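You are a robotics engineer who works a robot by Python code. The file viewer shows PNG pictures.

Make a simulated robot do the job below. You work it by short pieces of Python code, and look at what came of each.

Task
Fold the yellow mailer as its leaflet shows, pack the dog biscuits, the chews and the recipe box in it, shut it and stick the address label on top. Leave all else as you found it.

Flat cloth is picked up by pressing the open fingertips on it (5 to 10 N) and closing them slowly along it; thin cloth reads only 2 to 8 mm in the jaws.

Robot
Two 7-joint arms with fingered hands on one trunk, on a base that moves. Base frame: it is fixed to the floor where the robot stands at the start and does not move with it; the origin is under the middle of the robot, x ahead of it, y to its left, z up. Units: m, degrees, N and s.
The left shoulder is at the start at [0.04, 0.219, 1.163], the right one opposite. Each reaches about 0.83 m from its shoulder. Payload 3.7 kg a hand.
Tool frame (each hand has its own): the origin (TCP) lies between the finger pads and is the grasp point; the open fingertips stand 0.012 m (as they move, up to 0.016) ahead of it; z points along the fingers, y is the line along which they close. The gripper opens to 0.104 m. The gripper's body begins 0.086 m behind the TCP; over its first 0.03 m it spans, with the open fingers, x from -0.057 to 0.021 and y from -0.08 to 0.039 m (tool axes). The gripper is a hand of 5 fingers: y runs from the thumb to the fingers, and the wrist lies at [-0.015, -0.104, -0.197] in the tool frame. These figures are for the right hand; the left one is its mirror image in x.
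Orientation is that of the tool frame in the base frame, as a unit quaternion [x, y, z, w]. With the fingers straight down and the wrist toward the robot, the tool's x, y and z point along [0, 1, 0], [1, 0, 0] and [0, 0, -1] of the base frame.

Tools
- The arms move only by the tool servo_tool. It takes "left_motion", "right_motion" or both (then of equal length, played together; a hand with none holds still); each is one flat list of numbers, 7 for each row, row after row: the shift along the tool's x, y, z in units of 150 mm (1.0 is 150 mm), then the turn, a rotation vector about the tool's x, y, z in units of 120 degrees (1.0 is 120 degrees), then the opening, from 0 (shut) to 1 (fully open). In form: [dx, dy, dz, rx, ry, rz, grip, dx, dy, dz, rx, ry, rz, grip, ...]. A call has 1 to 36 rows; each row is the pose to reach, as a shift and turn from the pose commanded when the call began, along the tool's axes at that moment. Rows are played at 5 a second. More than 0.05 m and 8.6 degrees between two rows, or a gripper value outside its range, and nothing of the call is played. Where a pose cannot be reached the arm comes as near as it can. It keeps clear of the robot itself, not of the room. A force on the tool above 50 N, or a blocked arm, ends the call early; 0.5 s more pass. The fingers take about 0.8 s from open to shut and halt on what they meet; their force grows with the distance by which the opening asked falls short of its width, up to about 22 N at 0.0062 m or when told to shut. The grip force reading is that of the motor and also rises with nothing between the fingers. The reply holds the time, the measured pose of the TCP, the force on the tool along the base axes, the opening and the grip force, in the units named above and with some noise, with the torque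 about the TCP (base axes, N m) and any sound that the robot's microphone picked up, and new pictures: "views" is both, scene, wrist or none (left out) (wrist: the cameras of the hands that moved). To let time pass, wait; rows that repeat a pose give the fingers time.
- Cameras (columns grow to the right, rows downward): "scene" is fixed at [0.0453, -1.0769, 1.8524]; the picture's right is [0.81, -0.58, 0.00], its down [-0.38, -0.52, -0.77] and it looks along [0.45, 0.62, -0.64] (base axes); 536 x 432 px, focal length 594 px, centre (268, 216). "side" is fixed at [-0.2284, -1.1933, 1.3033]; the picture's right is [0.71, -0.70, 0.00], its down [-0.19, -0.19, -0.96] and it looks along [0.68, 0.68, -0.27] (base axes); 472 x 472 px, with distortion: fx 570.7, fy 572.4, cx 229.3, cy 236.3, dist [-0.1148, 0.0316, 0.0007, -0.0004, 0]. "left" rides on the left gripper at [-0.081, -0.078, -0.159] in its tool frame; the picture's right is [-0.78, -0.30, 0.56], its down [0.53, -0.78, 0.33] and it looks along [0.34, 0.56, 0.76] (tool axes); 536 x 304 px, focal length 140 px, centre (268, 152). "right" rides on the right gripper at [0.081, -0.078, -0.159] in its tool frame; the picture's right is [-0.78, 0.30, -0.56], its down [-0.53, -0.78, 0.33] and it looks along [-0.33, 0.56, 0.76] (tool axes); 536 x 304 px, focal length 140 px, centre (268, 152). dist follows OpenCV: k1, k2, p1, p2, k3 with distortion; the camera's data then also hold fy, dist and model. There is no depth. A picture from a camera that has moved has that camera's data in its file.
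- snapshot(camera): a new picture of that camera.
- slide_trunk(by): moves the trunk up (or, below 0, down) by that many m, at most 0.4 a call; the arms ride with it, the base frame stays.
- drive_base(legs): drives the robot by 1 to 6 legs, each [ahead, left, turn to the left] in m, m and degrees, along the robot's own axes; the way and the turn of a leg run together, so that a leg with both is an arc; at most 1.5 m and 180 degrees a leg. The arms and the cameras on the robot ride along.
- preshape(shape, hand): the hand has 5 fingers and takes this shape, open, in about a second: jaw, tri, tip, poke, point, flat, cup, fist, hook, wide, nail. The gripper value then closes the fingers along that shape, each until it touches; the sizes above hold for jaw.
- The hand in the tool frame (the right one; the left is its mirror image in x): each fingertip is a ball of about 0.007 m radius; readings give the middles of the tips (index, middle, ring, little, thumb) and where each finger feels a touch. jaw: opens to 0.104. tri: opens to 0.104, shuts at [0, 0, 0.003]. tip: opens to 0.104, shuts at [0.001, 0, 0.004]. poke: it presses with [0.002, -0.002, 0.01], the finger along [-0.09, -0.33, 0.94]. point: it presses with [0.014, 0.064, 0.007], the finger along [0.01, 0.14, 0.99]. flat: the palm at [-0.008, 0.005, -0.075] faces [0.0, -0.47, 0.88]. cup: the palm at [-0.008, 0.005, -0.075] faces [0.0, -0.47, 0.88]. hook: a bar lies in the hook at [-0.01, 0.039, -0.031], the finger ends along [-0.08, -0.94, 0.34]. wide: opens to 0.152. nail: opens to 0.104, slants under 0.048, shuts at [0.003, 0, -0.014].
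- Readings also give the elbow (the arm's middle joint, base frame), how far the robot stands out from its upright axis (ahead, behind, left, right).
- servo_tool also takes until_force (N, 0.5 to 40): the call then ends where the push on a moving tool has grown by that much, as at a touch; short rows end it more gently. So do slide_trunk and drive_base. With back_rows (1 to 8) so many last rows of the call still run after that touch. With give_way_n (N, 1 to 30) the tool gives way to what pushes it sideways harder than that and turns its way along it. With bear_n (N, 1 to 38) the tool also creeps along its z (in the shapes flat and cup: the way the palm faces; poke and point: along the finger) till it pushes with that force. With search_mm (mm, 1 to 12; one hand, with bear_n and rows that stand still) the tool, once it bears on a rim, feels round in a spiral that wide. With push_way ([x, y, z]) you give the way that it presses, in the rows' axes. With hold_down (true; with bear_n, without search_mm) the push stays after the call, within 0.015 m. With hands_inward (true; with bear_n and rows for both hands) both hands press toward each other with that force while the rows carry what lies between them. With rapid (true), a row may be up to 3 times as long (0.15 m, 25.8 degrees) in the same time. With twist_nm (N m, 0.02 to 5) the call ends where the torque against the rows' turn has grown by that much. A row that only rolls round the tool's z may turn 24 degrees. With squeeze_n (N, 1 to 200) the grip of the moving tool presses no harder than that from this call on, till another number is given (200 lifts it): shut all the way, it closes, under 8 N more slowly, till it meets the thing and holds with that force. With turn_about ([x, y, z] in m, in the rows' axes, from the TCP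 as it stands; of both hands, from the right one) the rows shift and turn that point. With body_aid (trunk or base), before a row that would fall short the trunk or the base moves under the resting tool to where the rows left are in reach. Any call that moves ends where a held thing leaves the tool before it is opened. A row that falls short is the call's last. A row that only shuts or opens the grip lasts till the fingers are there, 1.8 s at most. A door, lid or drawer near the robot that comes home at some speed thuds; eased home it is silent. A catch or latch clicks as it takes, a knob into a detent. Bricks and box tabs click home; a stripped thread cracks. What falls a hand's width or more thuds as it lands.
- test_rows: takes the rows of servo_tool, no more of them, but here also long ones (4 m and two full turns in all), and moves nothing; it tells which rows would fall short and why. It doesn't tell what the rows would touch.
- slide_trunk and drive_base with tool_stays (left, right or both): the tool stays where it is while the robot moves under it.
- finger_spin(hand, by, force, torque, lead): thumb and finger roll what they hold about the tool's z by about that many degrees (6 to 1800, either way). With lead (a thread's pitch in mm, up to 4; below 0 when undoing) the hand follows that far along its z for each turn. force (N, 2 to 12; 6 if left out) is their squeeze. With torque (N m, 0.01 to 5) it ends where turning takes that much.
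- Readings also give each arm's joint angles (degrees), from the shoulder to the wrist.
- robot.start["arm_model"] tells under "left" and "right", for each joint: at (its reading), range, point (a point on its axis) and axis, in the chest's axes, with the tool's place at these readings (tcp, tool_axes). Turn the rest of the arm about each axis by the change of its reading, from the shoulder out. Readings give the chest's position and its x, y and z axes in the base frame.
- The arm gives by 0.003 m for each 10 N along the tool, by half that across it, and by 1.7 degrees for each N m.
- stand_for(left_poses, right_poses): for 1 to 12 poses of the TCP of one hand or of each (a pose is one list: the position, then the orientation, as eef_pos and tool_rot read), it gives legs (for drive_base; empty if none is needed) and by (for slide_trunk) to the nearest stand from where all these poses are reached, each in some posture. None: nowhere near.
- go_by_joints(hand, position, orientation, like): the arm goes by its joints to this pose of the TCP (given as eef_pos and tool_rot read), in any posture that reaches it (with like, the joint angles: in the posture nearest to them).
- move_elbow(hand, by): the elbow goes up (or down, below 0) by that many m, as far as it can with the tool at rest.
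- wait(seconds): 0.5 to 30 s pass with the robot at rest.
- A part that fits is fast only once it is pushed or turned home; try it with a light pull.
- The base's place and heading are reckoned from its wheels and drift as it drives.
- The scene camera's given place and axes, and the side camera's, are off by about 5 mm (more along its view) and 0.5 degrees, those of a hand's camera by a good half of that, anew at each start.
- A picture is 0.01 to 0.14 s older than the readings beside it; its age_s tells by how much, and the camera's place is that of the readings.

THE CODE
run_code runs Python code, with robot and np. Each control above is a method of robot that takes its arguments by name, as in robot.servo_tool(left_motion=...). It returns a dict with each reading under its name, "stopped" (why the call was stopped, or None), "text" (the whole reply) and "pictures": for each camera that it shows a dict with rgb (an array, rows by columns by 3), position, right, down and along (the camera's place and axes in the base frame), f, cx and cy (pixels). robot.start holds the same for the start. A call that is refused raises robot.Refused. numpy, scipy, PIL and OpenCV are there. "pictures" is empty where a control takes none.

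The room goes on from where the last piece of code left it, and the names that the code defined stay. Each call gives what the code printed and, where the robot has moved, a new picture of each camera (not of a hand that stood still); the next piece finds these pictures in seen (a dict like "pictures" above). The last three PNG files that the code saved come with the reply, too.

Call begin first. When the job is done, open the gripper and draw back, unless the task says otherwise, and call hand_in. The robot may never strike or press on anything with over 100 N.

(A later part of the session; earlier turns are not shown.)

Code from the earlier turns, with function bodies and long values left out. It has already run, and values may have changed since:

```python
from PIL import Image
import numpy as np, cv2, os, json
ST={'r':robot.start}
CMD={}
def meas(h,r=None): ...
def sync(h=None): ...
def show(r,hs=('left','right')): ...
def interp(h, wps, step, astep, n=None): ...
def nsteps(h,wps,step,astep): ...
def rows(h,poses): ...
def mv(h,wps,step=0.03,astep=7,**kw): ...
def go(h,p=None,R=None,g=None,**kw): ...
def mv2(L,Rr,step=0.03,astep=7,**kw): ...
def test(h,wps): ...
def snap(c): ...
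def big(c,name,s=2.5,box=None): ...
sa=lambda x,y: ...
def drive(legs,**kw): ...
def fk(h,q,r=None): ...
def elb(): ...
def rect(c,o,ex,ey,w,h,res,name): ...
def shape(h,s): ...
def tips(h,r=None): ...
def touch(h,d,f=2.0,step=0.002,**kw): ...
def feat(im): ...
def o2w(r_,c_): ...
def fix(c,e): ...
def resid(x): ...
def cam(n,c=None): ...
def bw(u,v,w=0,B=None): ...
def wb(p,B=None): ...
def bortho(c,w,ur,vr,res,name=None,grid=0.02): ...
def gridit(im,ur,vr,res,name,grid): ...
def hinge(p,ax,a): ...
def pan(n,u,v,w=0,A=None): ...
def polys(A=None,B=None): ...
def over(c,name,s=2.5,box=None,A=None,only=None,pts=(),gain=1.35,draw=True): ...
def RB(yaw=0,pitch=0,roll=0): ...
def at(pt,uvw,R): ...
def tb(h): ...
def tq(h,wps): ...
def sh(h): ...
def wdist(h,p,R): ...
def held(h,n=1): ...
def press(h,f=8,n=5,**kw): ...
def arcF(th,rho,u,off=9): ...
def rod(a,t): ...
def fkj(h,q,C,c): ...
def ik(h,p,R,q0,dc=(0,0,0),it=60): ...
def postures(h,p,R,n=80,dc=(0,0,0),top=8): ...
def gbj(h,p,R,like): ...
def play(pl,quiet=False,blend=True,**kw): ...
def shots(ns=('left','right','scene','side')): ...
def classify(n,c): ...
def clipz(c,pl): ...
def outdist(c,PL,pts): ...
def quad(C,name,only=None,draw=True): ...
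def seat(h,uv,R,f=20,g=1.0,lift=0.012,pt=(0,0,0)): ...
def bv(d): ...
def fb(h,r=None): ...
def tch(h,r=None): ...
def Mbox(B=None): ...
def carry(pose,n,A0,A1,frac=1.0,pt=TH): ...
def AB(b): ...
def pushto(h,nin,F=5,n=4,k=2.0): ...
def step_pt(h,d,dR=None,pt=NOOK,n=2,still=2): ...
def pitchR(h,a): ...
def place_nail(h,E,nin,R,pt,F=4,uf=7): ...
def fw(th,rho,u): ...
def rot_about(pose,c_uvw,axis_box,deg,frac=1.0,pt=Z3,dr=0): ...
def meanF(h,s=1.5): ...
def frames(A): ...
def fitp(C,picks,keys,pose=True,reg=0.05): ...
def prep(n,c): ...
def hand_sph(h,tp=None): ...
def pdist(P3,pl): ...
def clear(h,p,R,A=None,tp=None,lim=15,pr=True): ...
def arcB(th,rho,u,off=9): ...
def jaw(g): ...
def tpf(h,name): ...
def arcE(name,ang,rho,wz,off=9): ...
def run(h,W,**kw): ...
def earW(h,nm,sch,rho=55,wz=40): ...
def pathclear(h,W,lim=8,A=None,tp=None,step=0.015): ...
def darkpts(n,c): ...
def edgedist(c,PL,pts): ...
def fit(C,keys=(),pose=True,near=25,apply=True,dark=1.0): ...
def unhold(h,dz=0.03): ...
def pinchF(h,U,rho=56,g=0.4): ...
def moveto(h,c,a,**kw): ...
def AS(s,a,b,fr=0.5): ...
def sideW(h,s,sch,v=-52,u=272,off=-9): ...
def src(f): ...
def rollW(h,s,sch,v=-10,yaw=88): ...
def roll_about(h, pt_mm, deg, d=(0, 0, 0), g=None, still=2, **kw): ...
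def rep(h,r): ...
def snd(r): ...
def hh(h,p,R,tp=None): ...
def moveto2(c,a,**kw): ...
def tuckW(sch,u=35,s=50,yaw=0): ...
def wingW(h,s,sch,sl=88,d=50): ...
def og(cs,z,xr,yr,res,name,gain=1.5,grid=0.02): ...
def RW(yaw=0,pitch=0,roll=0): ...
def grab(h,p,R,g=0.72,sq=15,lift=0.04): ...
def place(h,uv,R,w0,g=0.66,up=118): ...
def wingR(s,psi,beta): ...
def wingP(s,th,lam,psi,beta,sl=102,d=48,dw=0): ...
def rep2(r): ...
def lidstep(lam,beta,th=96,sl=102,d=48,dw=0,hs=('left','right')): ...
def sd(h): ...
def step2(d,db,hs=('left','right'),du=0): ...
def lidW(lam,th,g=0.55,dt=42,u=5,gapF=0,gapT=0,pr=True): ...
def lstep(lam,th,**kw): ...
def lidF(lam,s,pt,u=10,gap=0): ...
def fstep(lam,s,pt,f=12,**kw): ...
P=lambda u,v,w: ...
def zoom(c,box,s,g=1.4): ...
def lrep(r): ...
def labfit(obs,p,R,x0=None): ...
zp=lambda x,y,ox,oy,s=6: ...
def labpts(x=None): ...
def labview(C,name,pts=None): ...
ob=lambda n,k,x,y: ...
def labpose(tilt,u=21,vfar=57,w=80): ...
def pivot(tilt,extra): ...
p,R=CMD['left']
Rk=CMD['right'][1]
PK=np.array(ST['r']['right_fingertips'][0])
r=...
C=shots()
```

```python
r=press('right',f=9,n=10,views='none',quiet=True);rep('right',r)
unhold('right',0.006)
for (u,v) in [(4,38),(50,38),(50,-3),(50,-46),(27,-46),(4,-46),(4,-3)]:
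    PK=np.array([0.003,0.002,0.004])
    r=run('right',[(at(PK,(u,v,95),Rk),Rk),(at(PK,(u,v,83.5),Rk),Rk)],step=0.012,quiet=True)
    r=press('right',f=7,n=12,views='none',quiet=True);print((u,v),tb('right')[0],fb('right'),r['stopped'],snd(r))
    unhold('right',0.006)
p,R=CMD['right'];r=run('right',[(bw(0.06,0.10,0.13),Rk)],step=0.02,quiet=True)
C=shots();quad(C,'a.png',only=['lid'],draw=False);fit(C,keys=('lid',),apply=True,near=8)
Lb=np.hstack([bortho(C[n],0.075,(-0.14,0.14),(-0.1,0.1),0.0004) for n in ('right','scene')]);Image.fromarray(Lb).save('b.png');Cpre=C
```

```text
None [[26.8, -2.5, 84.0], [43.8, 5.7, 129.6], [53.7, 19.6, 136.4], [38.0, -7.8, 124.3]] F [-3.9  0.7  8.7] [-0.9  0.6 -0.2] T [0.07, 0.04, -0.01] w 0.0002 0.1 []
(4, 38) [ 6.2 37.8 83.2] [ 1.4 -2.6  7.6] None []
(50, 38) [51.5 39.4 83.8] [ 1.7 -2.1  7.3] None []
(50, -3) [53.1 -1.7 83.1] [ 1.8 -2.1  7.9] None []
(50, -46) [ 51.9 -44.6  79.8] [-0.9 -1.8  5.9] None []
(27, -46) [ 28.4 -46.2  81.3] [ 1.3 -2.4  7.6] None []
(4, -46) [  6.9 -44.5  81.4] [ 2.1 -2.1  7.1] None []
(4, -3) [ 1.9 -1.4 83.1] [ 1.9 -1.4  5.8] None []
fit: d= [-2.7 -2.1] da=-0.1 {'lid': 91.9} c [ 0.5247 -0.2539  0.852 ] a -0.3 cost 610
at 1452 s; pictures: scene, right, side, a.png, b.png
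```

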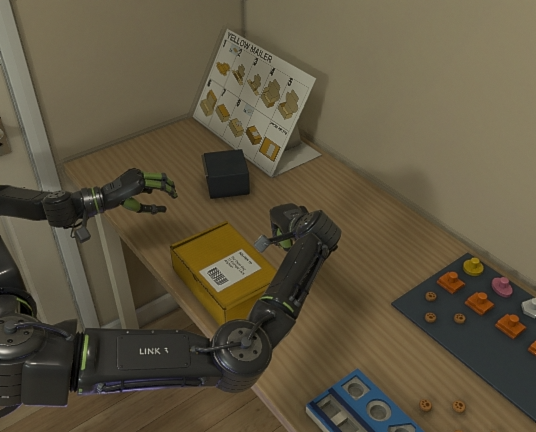

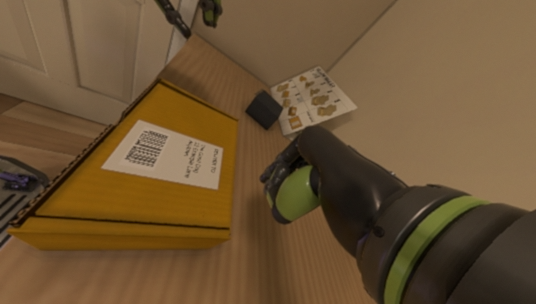

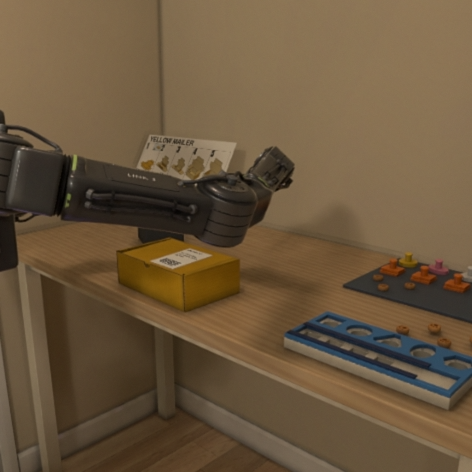

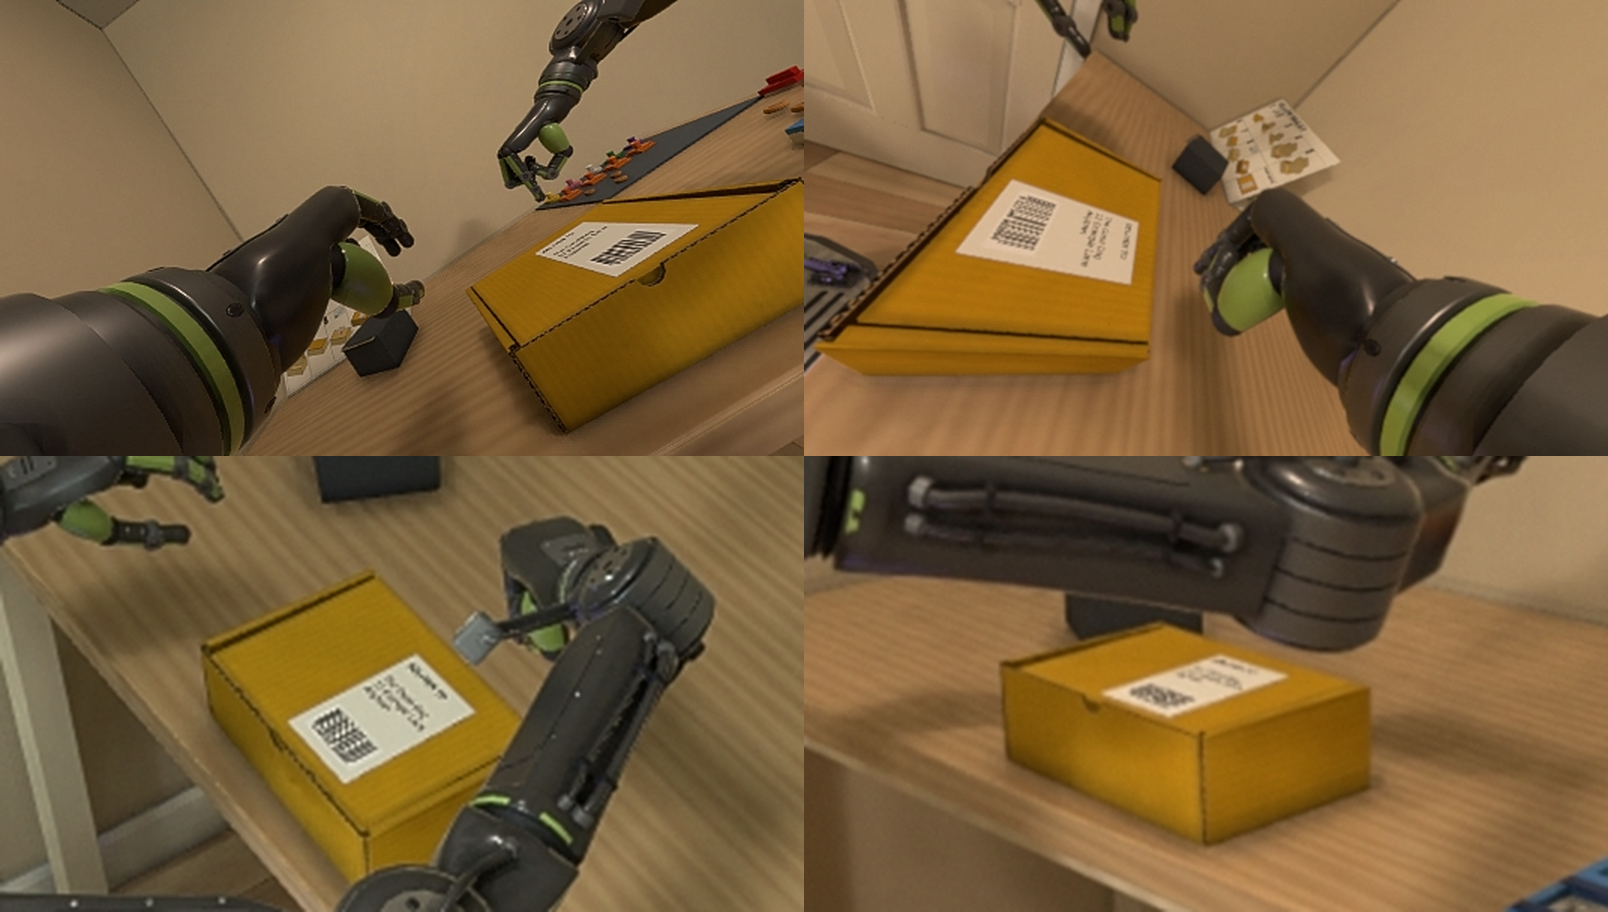

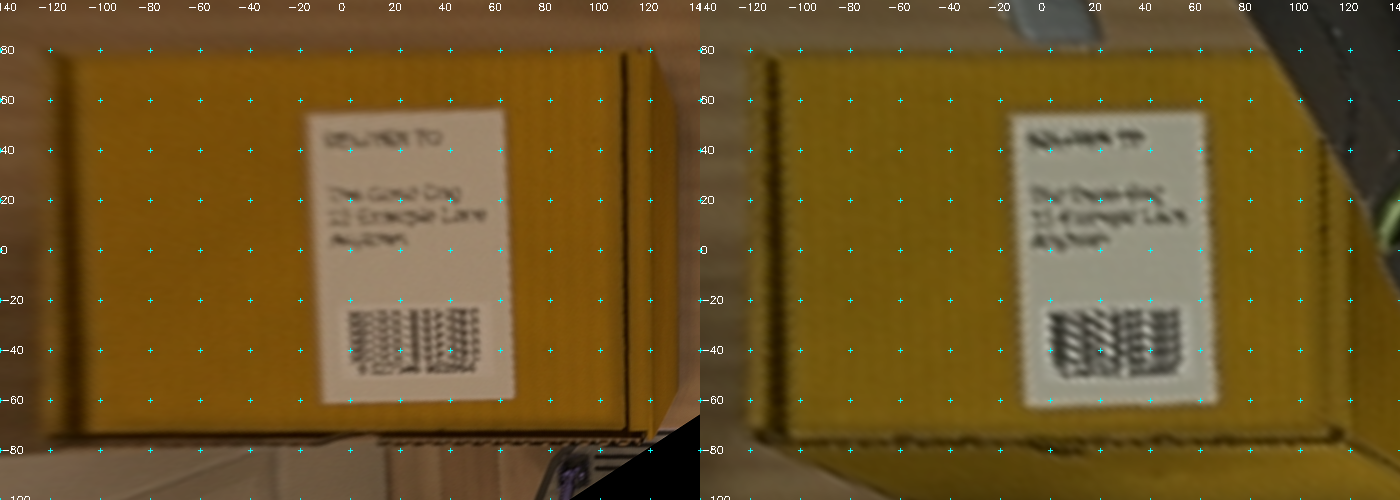

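```python
PK=np.array([0.003,0.002,0.004])
r=run('right',[(at(PK,(25,-2,110),Rk),Rk),(at(PK,(25,-2,84),Rk),Rk)],step=0.015,quiet=True)
r=play({'right':held('right',10)},bear_n=2.5,views='none',quiet=True);print(tb('right')[0],fb('right'))
sync('right')
for i in range(4):
    p,R=CMD['right']
    r=play({'right':interp('right',[(p+bv([-0.0025,0.0008,0]),R)]*3,0.0015,7)},bear_n=2.5,push_way=[float(x) for x in R.inv().apply([0,0,-1])],views='none',quiet=True,blend=False);print(np.round(wb(meas('right')[0])*1000,1),tb('right')[0],fb('right'),r['stopped'])
unhold('right',0.006)
r=run('right',[(bw(0.06,0.10,0.13),Rk)],step=0.02,quiet=True)
C=shots()
Image.fromarray(np.vstack([np.hstack([bortho(c[n],0.075,(-0.14,0.14),(-0.1,0.1),0.0004) for n in ('right','scene')]) for c in (Cpre,C)])).save('b.png')
Image.fromarray(np.hstack([zoom(c['left'],(300,110,536,300),3.4,1.3) for c in (Cpre,C)])).save('a.png')
```

```text
[27.3 -1.4 81.1] [-1.  -0.6  2.3]
[27.5 -0.2 85.3] [25.7 -1.3 82.5] [ 0.7 -0.6  4.1] None
[24.6  0.1 85.3] [22.3 -1.6 82. ] [0.5 0.7 0.7] None
[22.3  1.4 85. ] [20.  -0.3 81.7] [ 0.8 -0.9  3. ] None
[17.3  2.1 85.1] [16.4 -0.9 82.4] [ 0.  -0.1  1.6] None
at 1464 s; pictures: scene, side, b.png, a.png
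```

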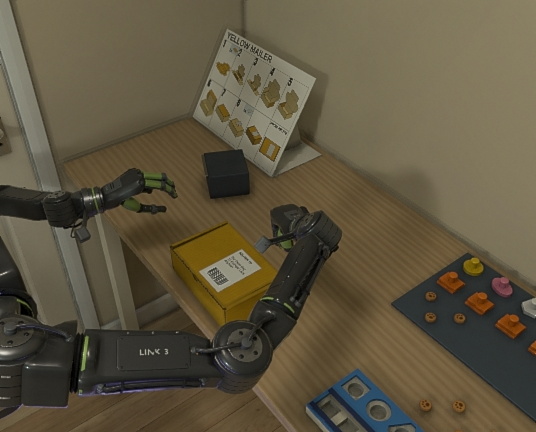

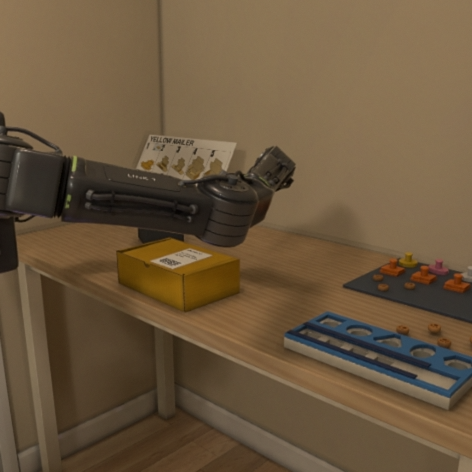

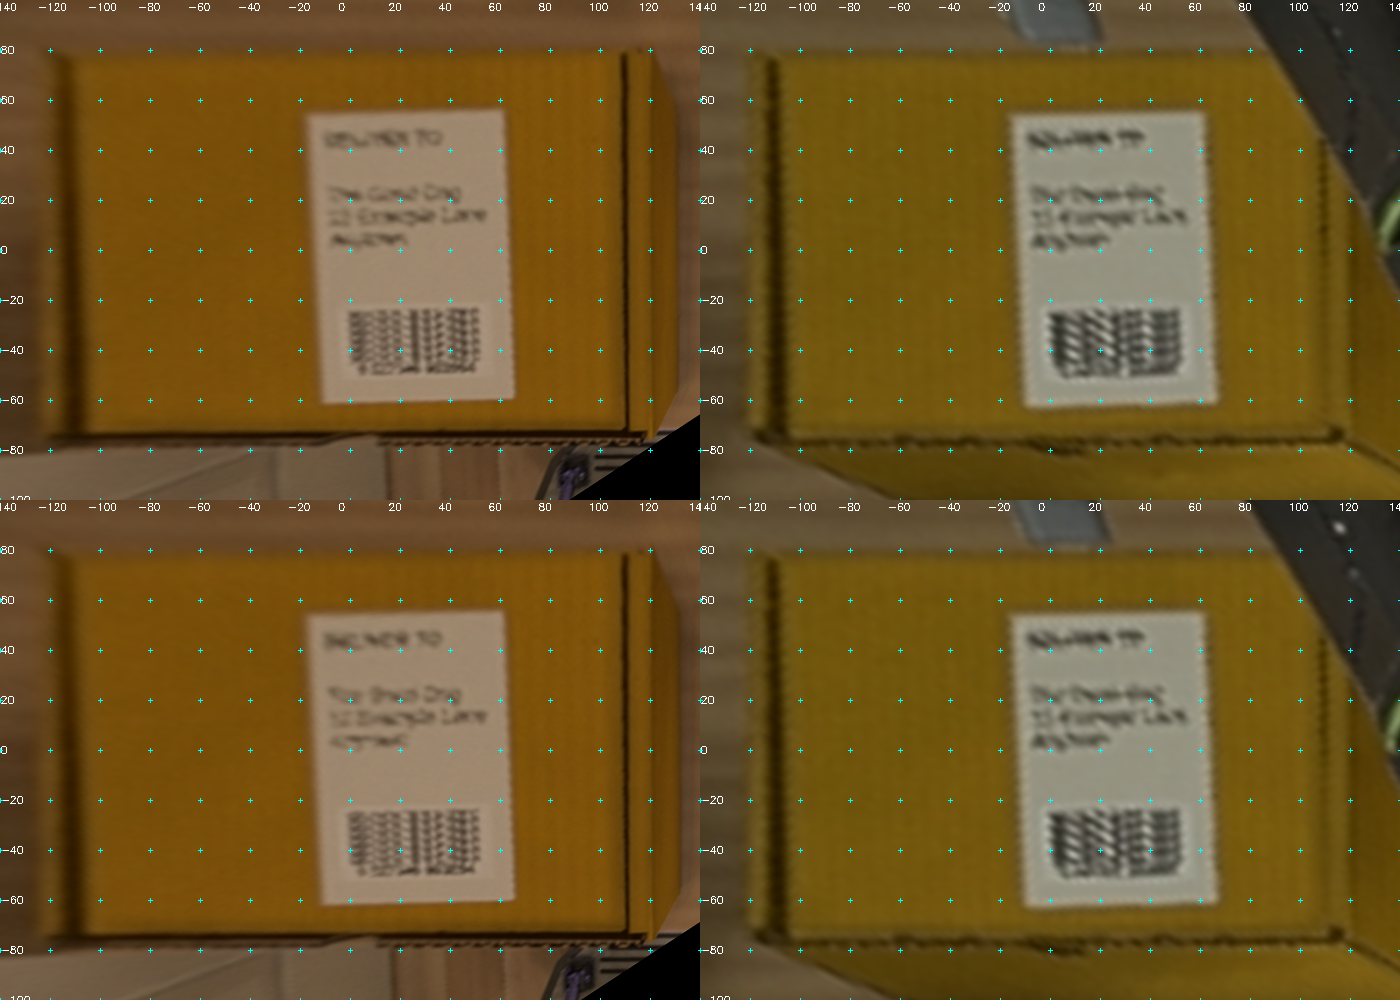

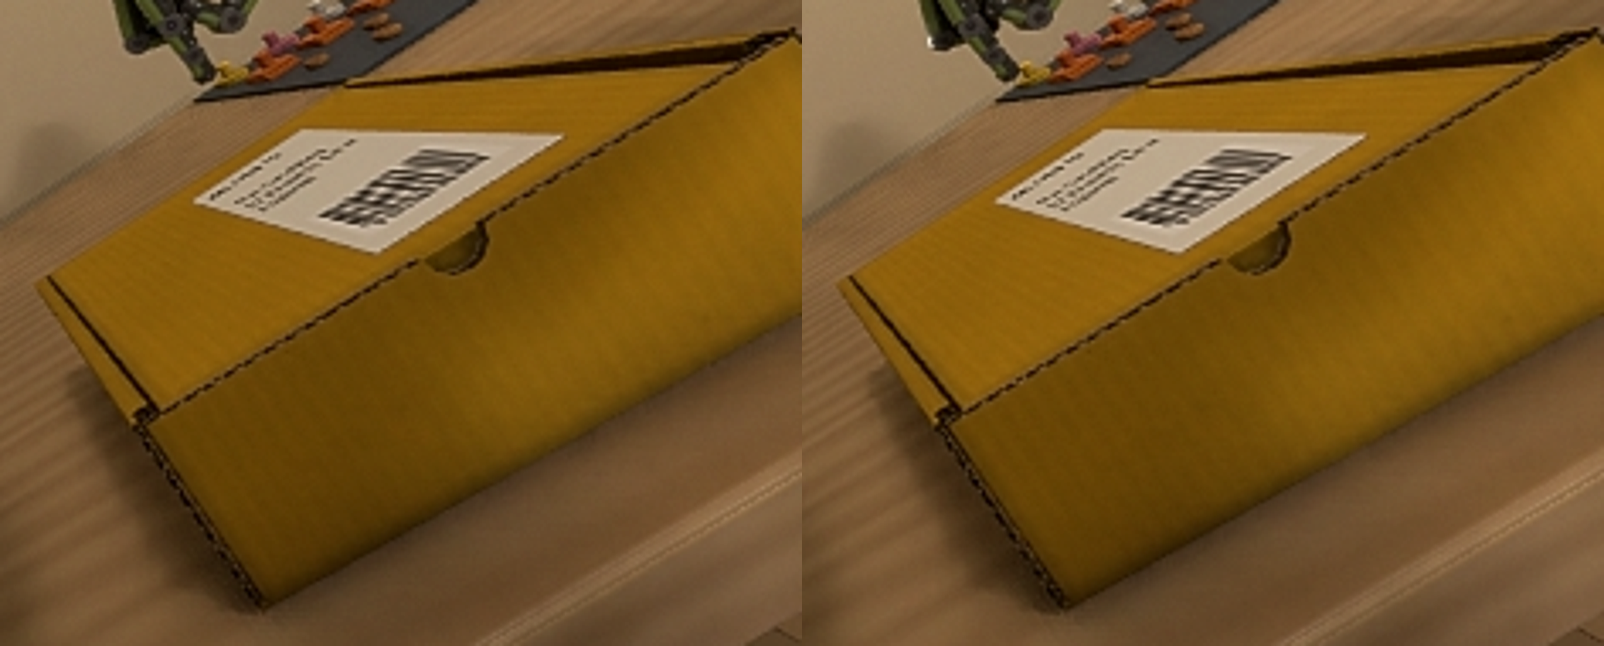

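```python
for u in (25,3,47):
    r=run('right',[(at(PK,(u,-48,105),Rk),Rk),(at(PK,(u,-48,83),Rk),Rk)],step=0.015,quiet=True)
    dn=[float(x) for x in Rk.inv().apply([0,0,-1])]
    r=play({'right':held('right',8)},bear_n=3.5,push_way=dn,views='none',quiet=True,blend=False)
    for k in range(2):
        p,R=CMD['right']
        r=play({'right':interp('right',[(p+bv([0,0.044,0.0015]),R)],0.005,7)},bear_n=3.5,push_way=dn,views='none',quiet=True,blend=False);print(tb('right')[0],fb('right'),r['stopped'],snd(r))
    unhold('right',0.008)
r=run('right',[(bw(0.06,0.10,0.13),Rk)],step=0.02,quiet=True)
C=shots();fit(C,keys=('lid',),apply=True,near=12)
Image.fromarray(np.hstack([bortho(C[n],0.075,(-0.14,0.14),(-0.1,0.1),0.0004) for n in ('right','scene')])).save('b.png')
```

```text
[26.9 -4.3 82.7] [ 0.1 -2.4  5.4] None []
[26.7 39.8 85.2] [ 0.  -1.2  3.8] None []
[ 5.6 -2.2 82.2] [ 0.3 -2.1  4.2] None []
[ 5.9 41.3 84.9] [ 0.4 -1.9  4.5] None []
[48.1 -5.9 83.4] [-1.4 -1.   2.3] None []
[53.7 36.7 84.1] [-0.2 -0.7  5.1] None []
fit: d= [-0.2 -0.7] da=0.2 {'lid': 91.9} c [ 0.5244 -0.2546  0.852 ] a -0.1 cost 659
at 1495 s; pictures: scene, side, b.png
```

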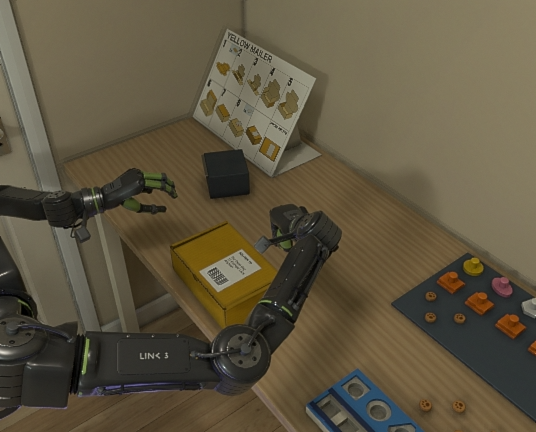

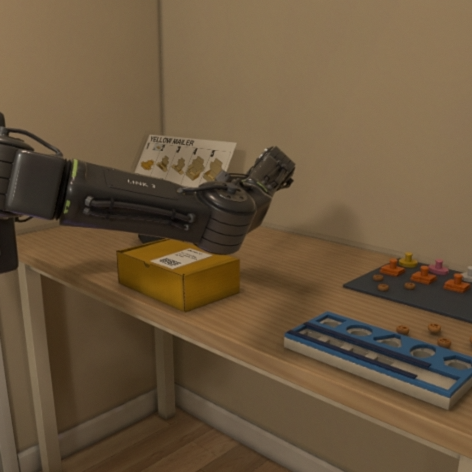

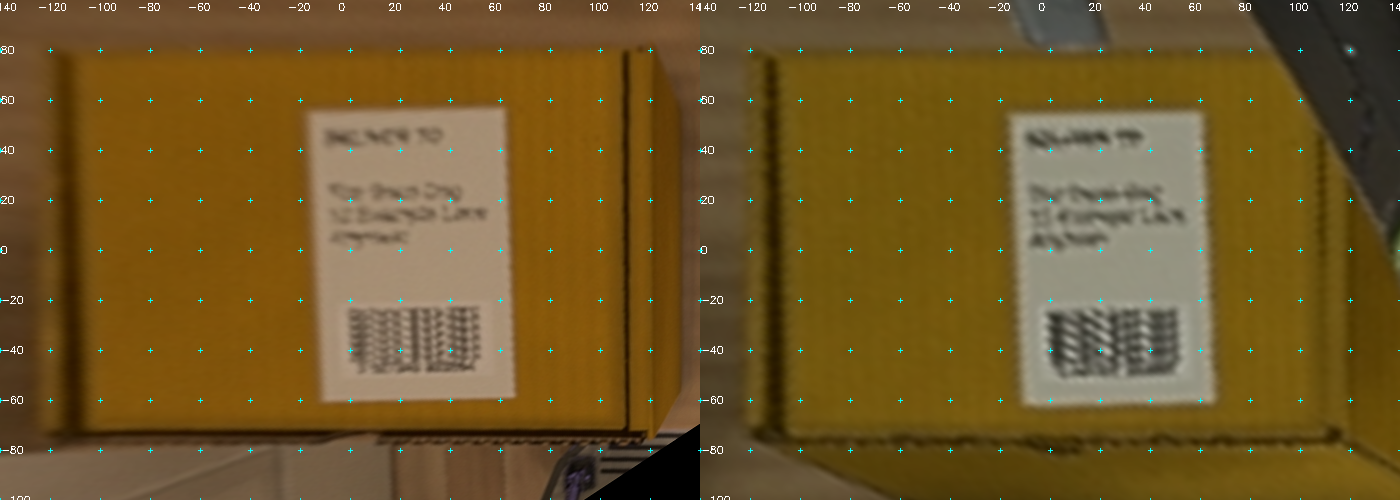

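```python
r=run('right',[(np.array([0.60,-0.40,1.06]),Rk),(np.array([0.52,-0.48,1.10]),RW(30,35))],step=0.03,quiet=True)
r=shape('right','jaw')
r=run('left',[(np.array([0.50,-0.05,1.09]),RW(-15,55))],step=0.03,quiet=True)
r=shape('left','jaw');elb()
r=drive([[-0.2,0,0]])
Ca=cam('side');r=robot.wait(seconds=20);ST['r']=r;print(snd(r))
C=shots();fit(C,keys=('lid',),apply=False,near=12)
s0=robot.start['pictures']
Image.fromarray(np.hstack([zoom(c,(0,0,536,432),1.5,1.3) for c in (s0['scene'],C['scene'])])).save('a.png')
Image.fromarray(np.hstack([zoom(c,(0,100,472,472),1.7,1.3) for c in (s0['side'],C['side'])])).save('b.png')
quad(C,'c.png',draw=False)
```

```text
jaw 0.0943 [[0.0065, 0.0558, 0.0038], [-0.0103, 0.0516, 0.0051], [-0.0276, 0.054, 0.0021], [-0.0434, 0.0476, -0.0152], [0.0004, -0.0548, 0.0036]]
jaw 0.0982 [[-0.0065, 0.0583, 0.0027], [0.011, 0.0581, 0.0036], [0.0281, 0.0543, 0.0019], [0.0425, 0.0463, -0.0155], [-0.0007, -0.0572, 0.0019]]
 elbows [0.1198, 0.2611, 1.0967] [0.1367, -0.781, 1.1598] 
 qL [30.7, 71.7, -42.0, 138.2, 164.9, 43.1, -95.7] qR [64.3, 77.4, -58.0, 123.9, 59.9, -30.9, 30.6] trunk [-0.427, 0.045]
t=1503.0 stop=None
 l p=[ 0.301  -0.0516  1.0897] dp=[0. 0. 0.] dA=0.0 F=[-0.2, -0.3, -0.3] T=[0.0, 0.06, -0.02] w=0.0983 gf=0.1
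 r p=[ 0.323  -0.4819  1.1006] dp=[0. 0. 0.] dA=0.0 F=[-0.4, -0.4, -0.3] T=[0.03, 0.0, -0.03] w=0.0982 gf=0.0
[-0.1848, -0.2653, 0.8] [0.574, 0.327, 0.588, 0.597] elbows [-0.0814, 0.2581, 1.0998] [-0.0586, -0.7845, 1.1602]
[]
fit: d= [1.  0.3] da=-0.1 {'lid': 92.0} c [ 0.5254 -0.2543  0.852 ] a -0.2 cost 469
at 1523 s; pictures: scene, right, left, side, a.png, b.png, c.png
```

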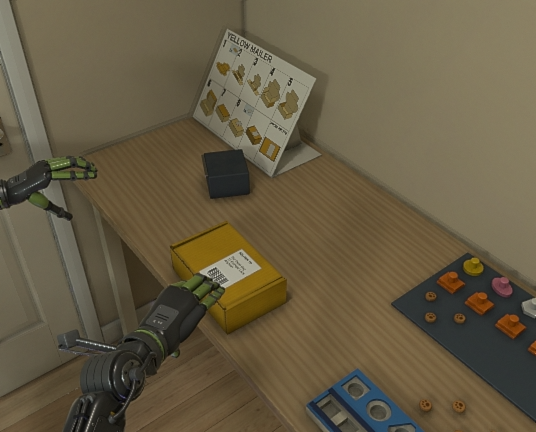

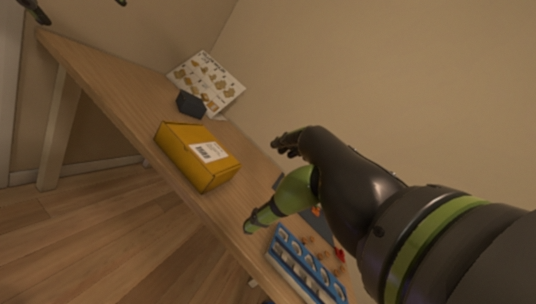

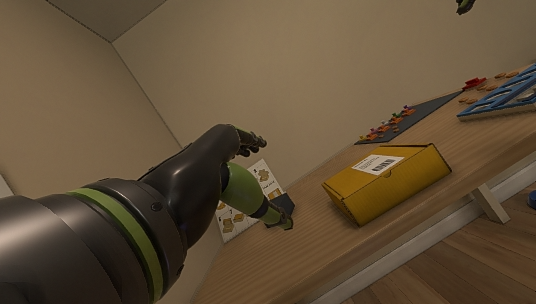

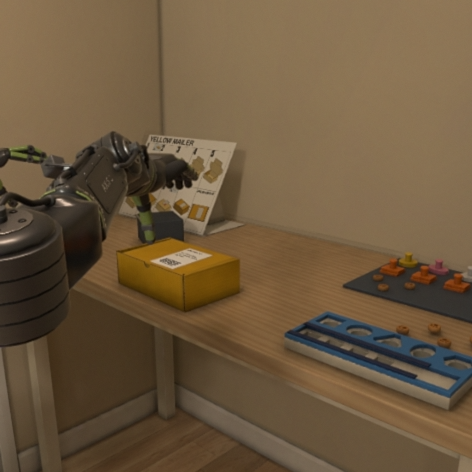

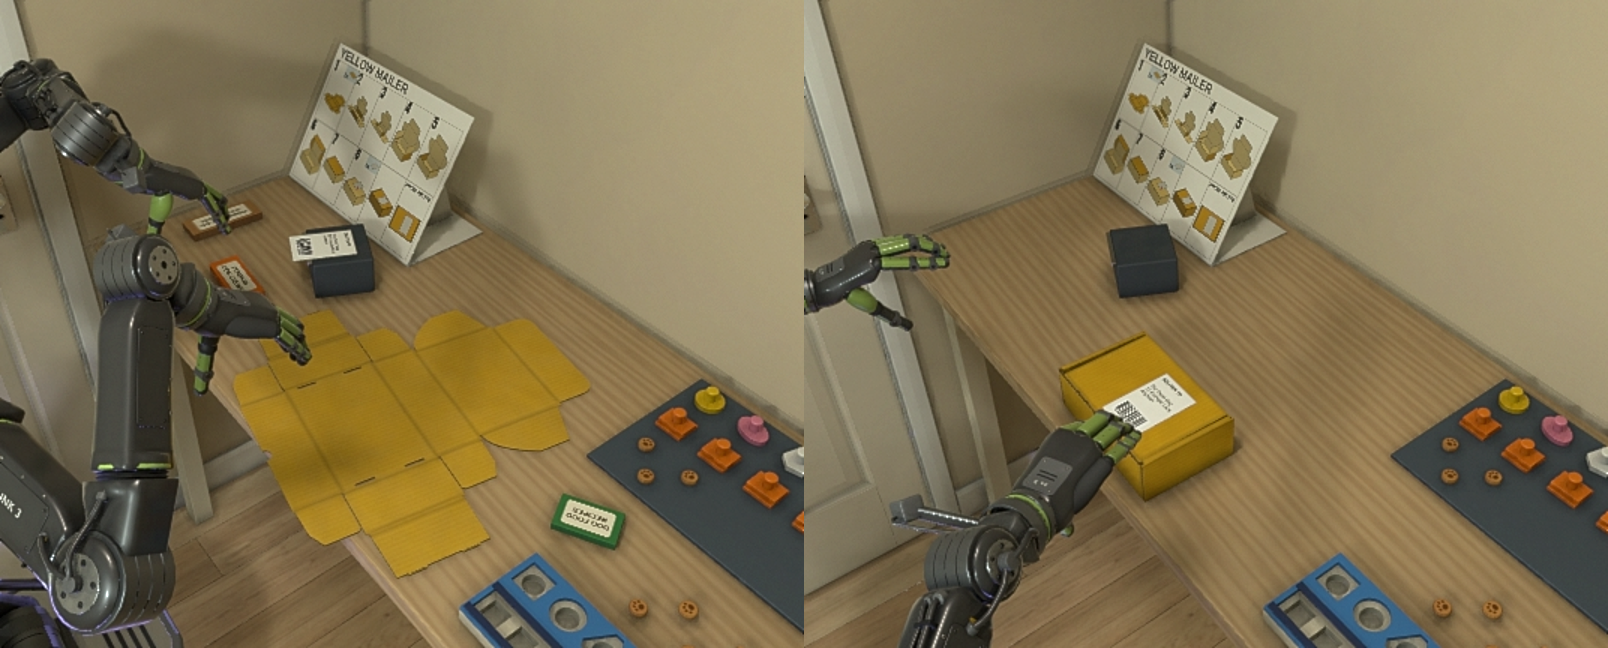

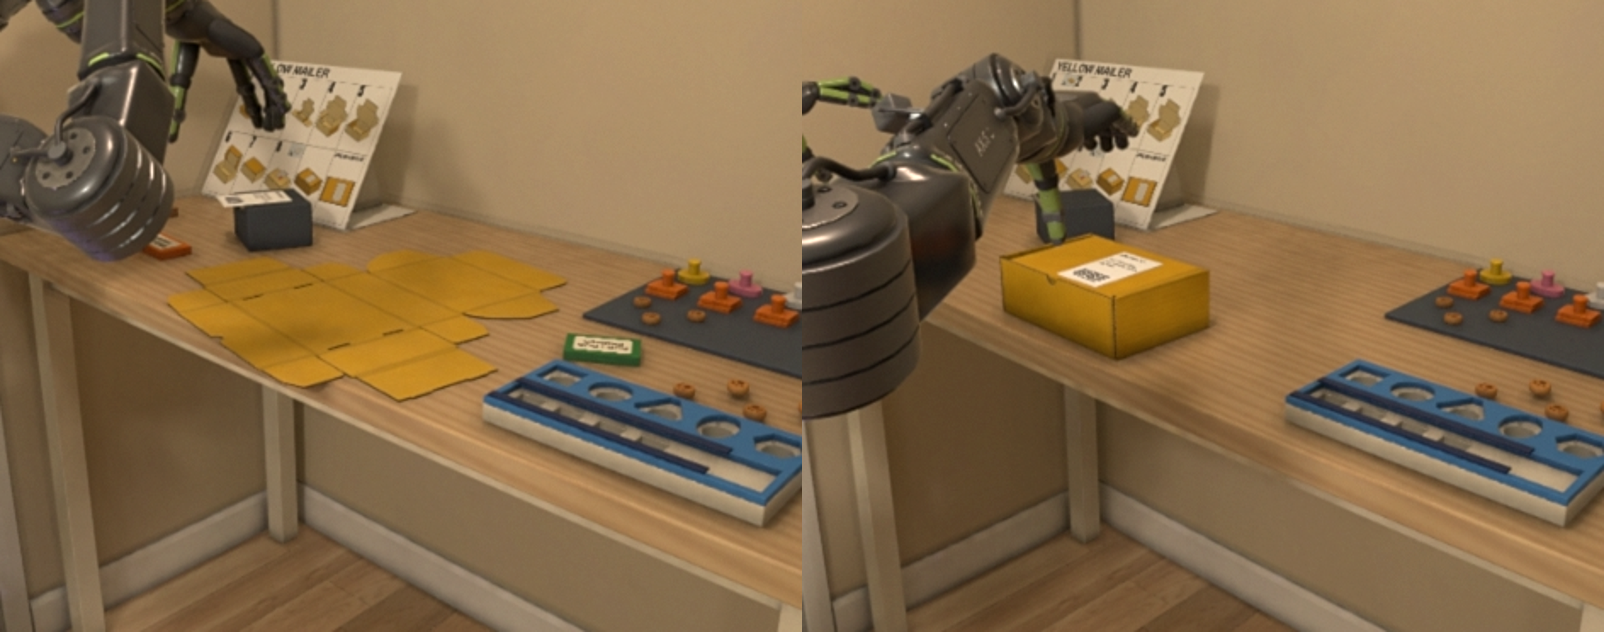

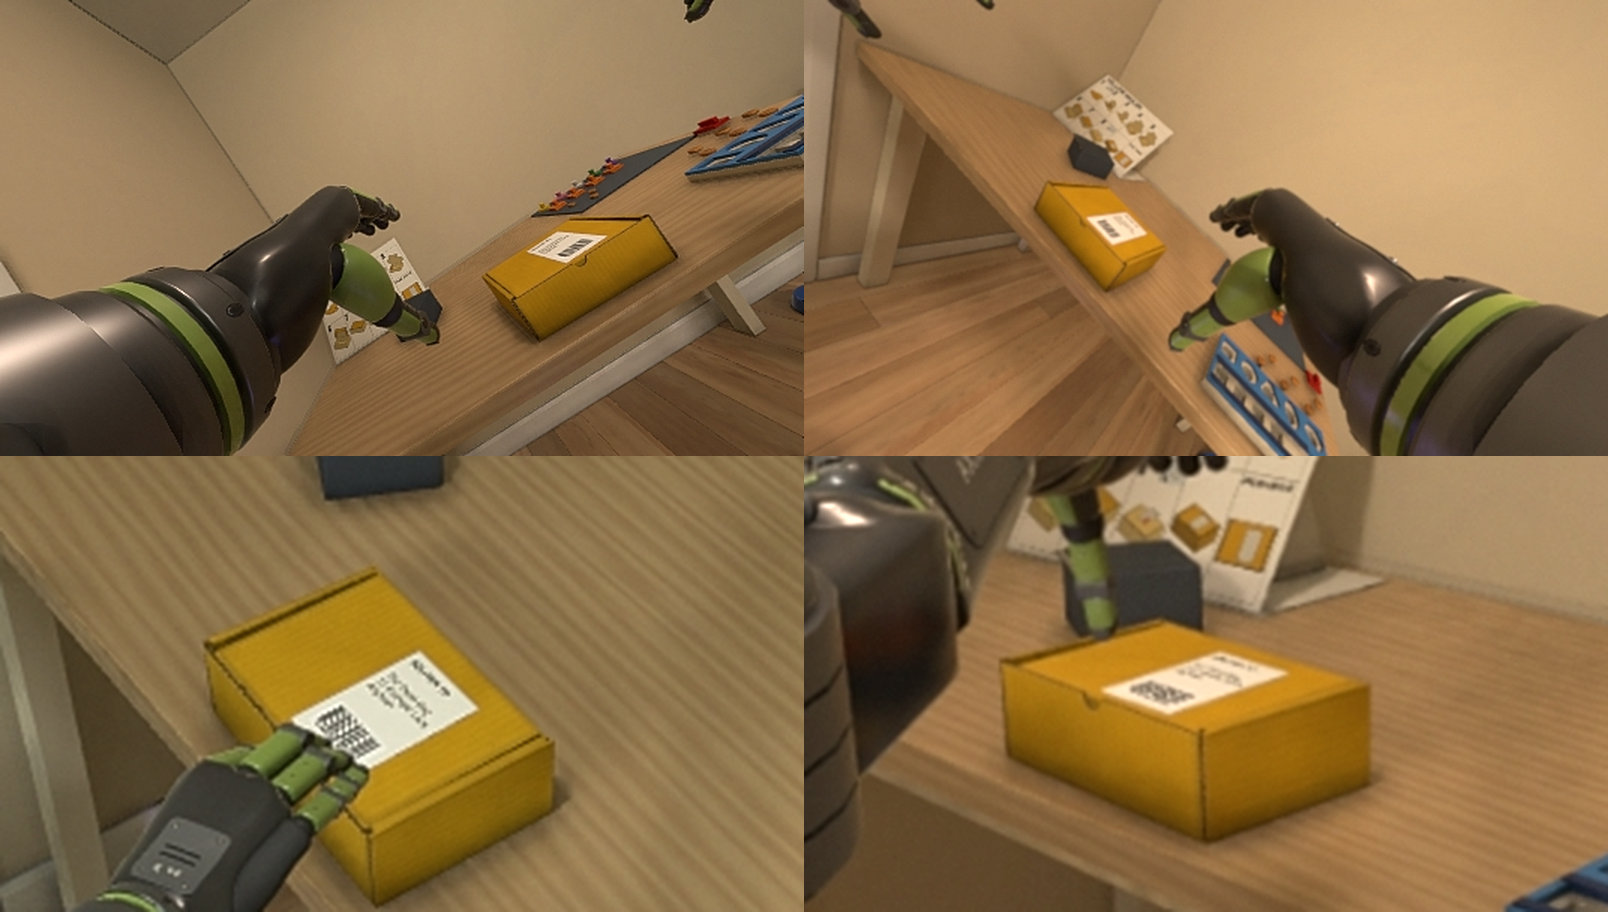

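Request:
hand_in()

```text
Handed in.
```

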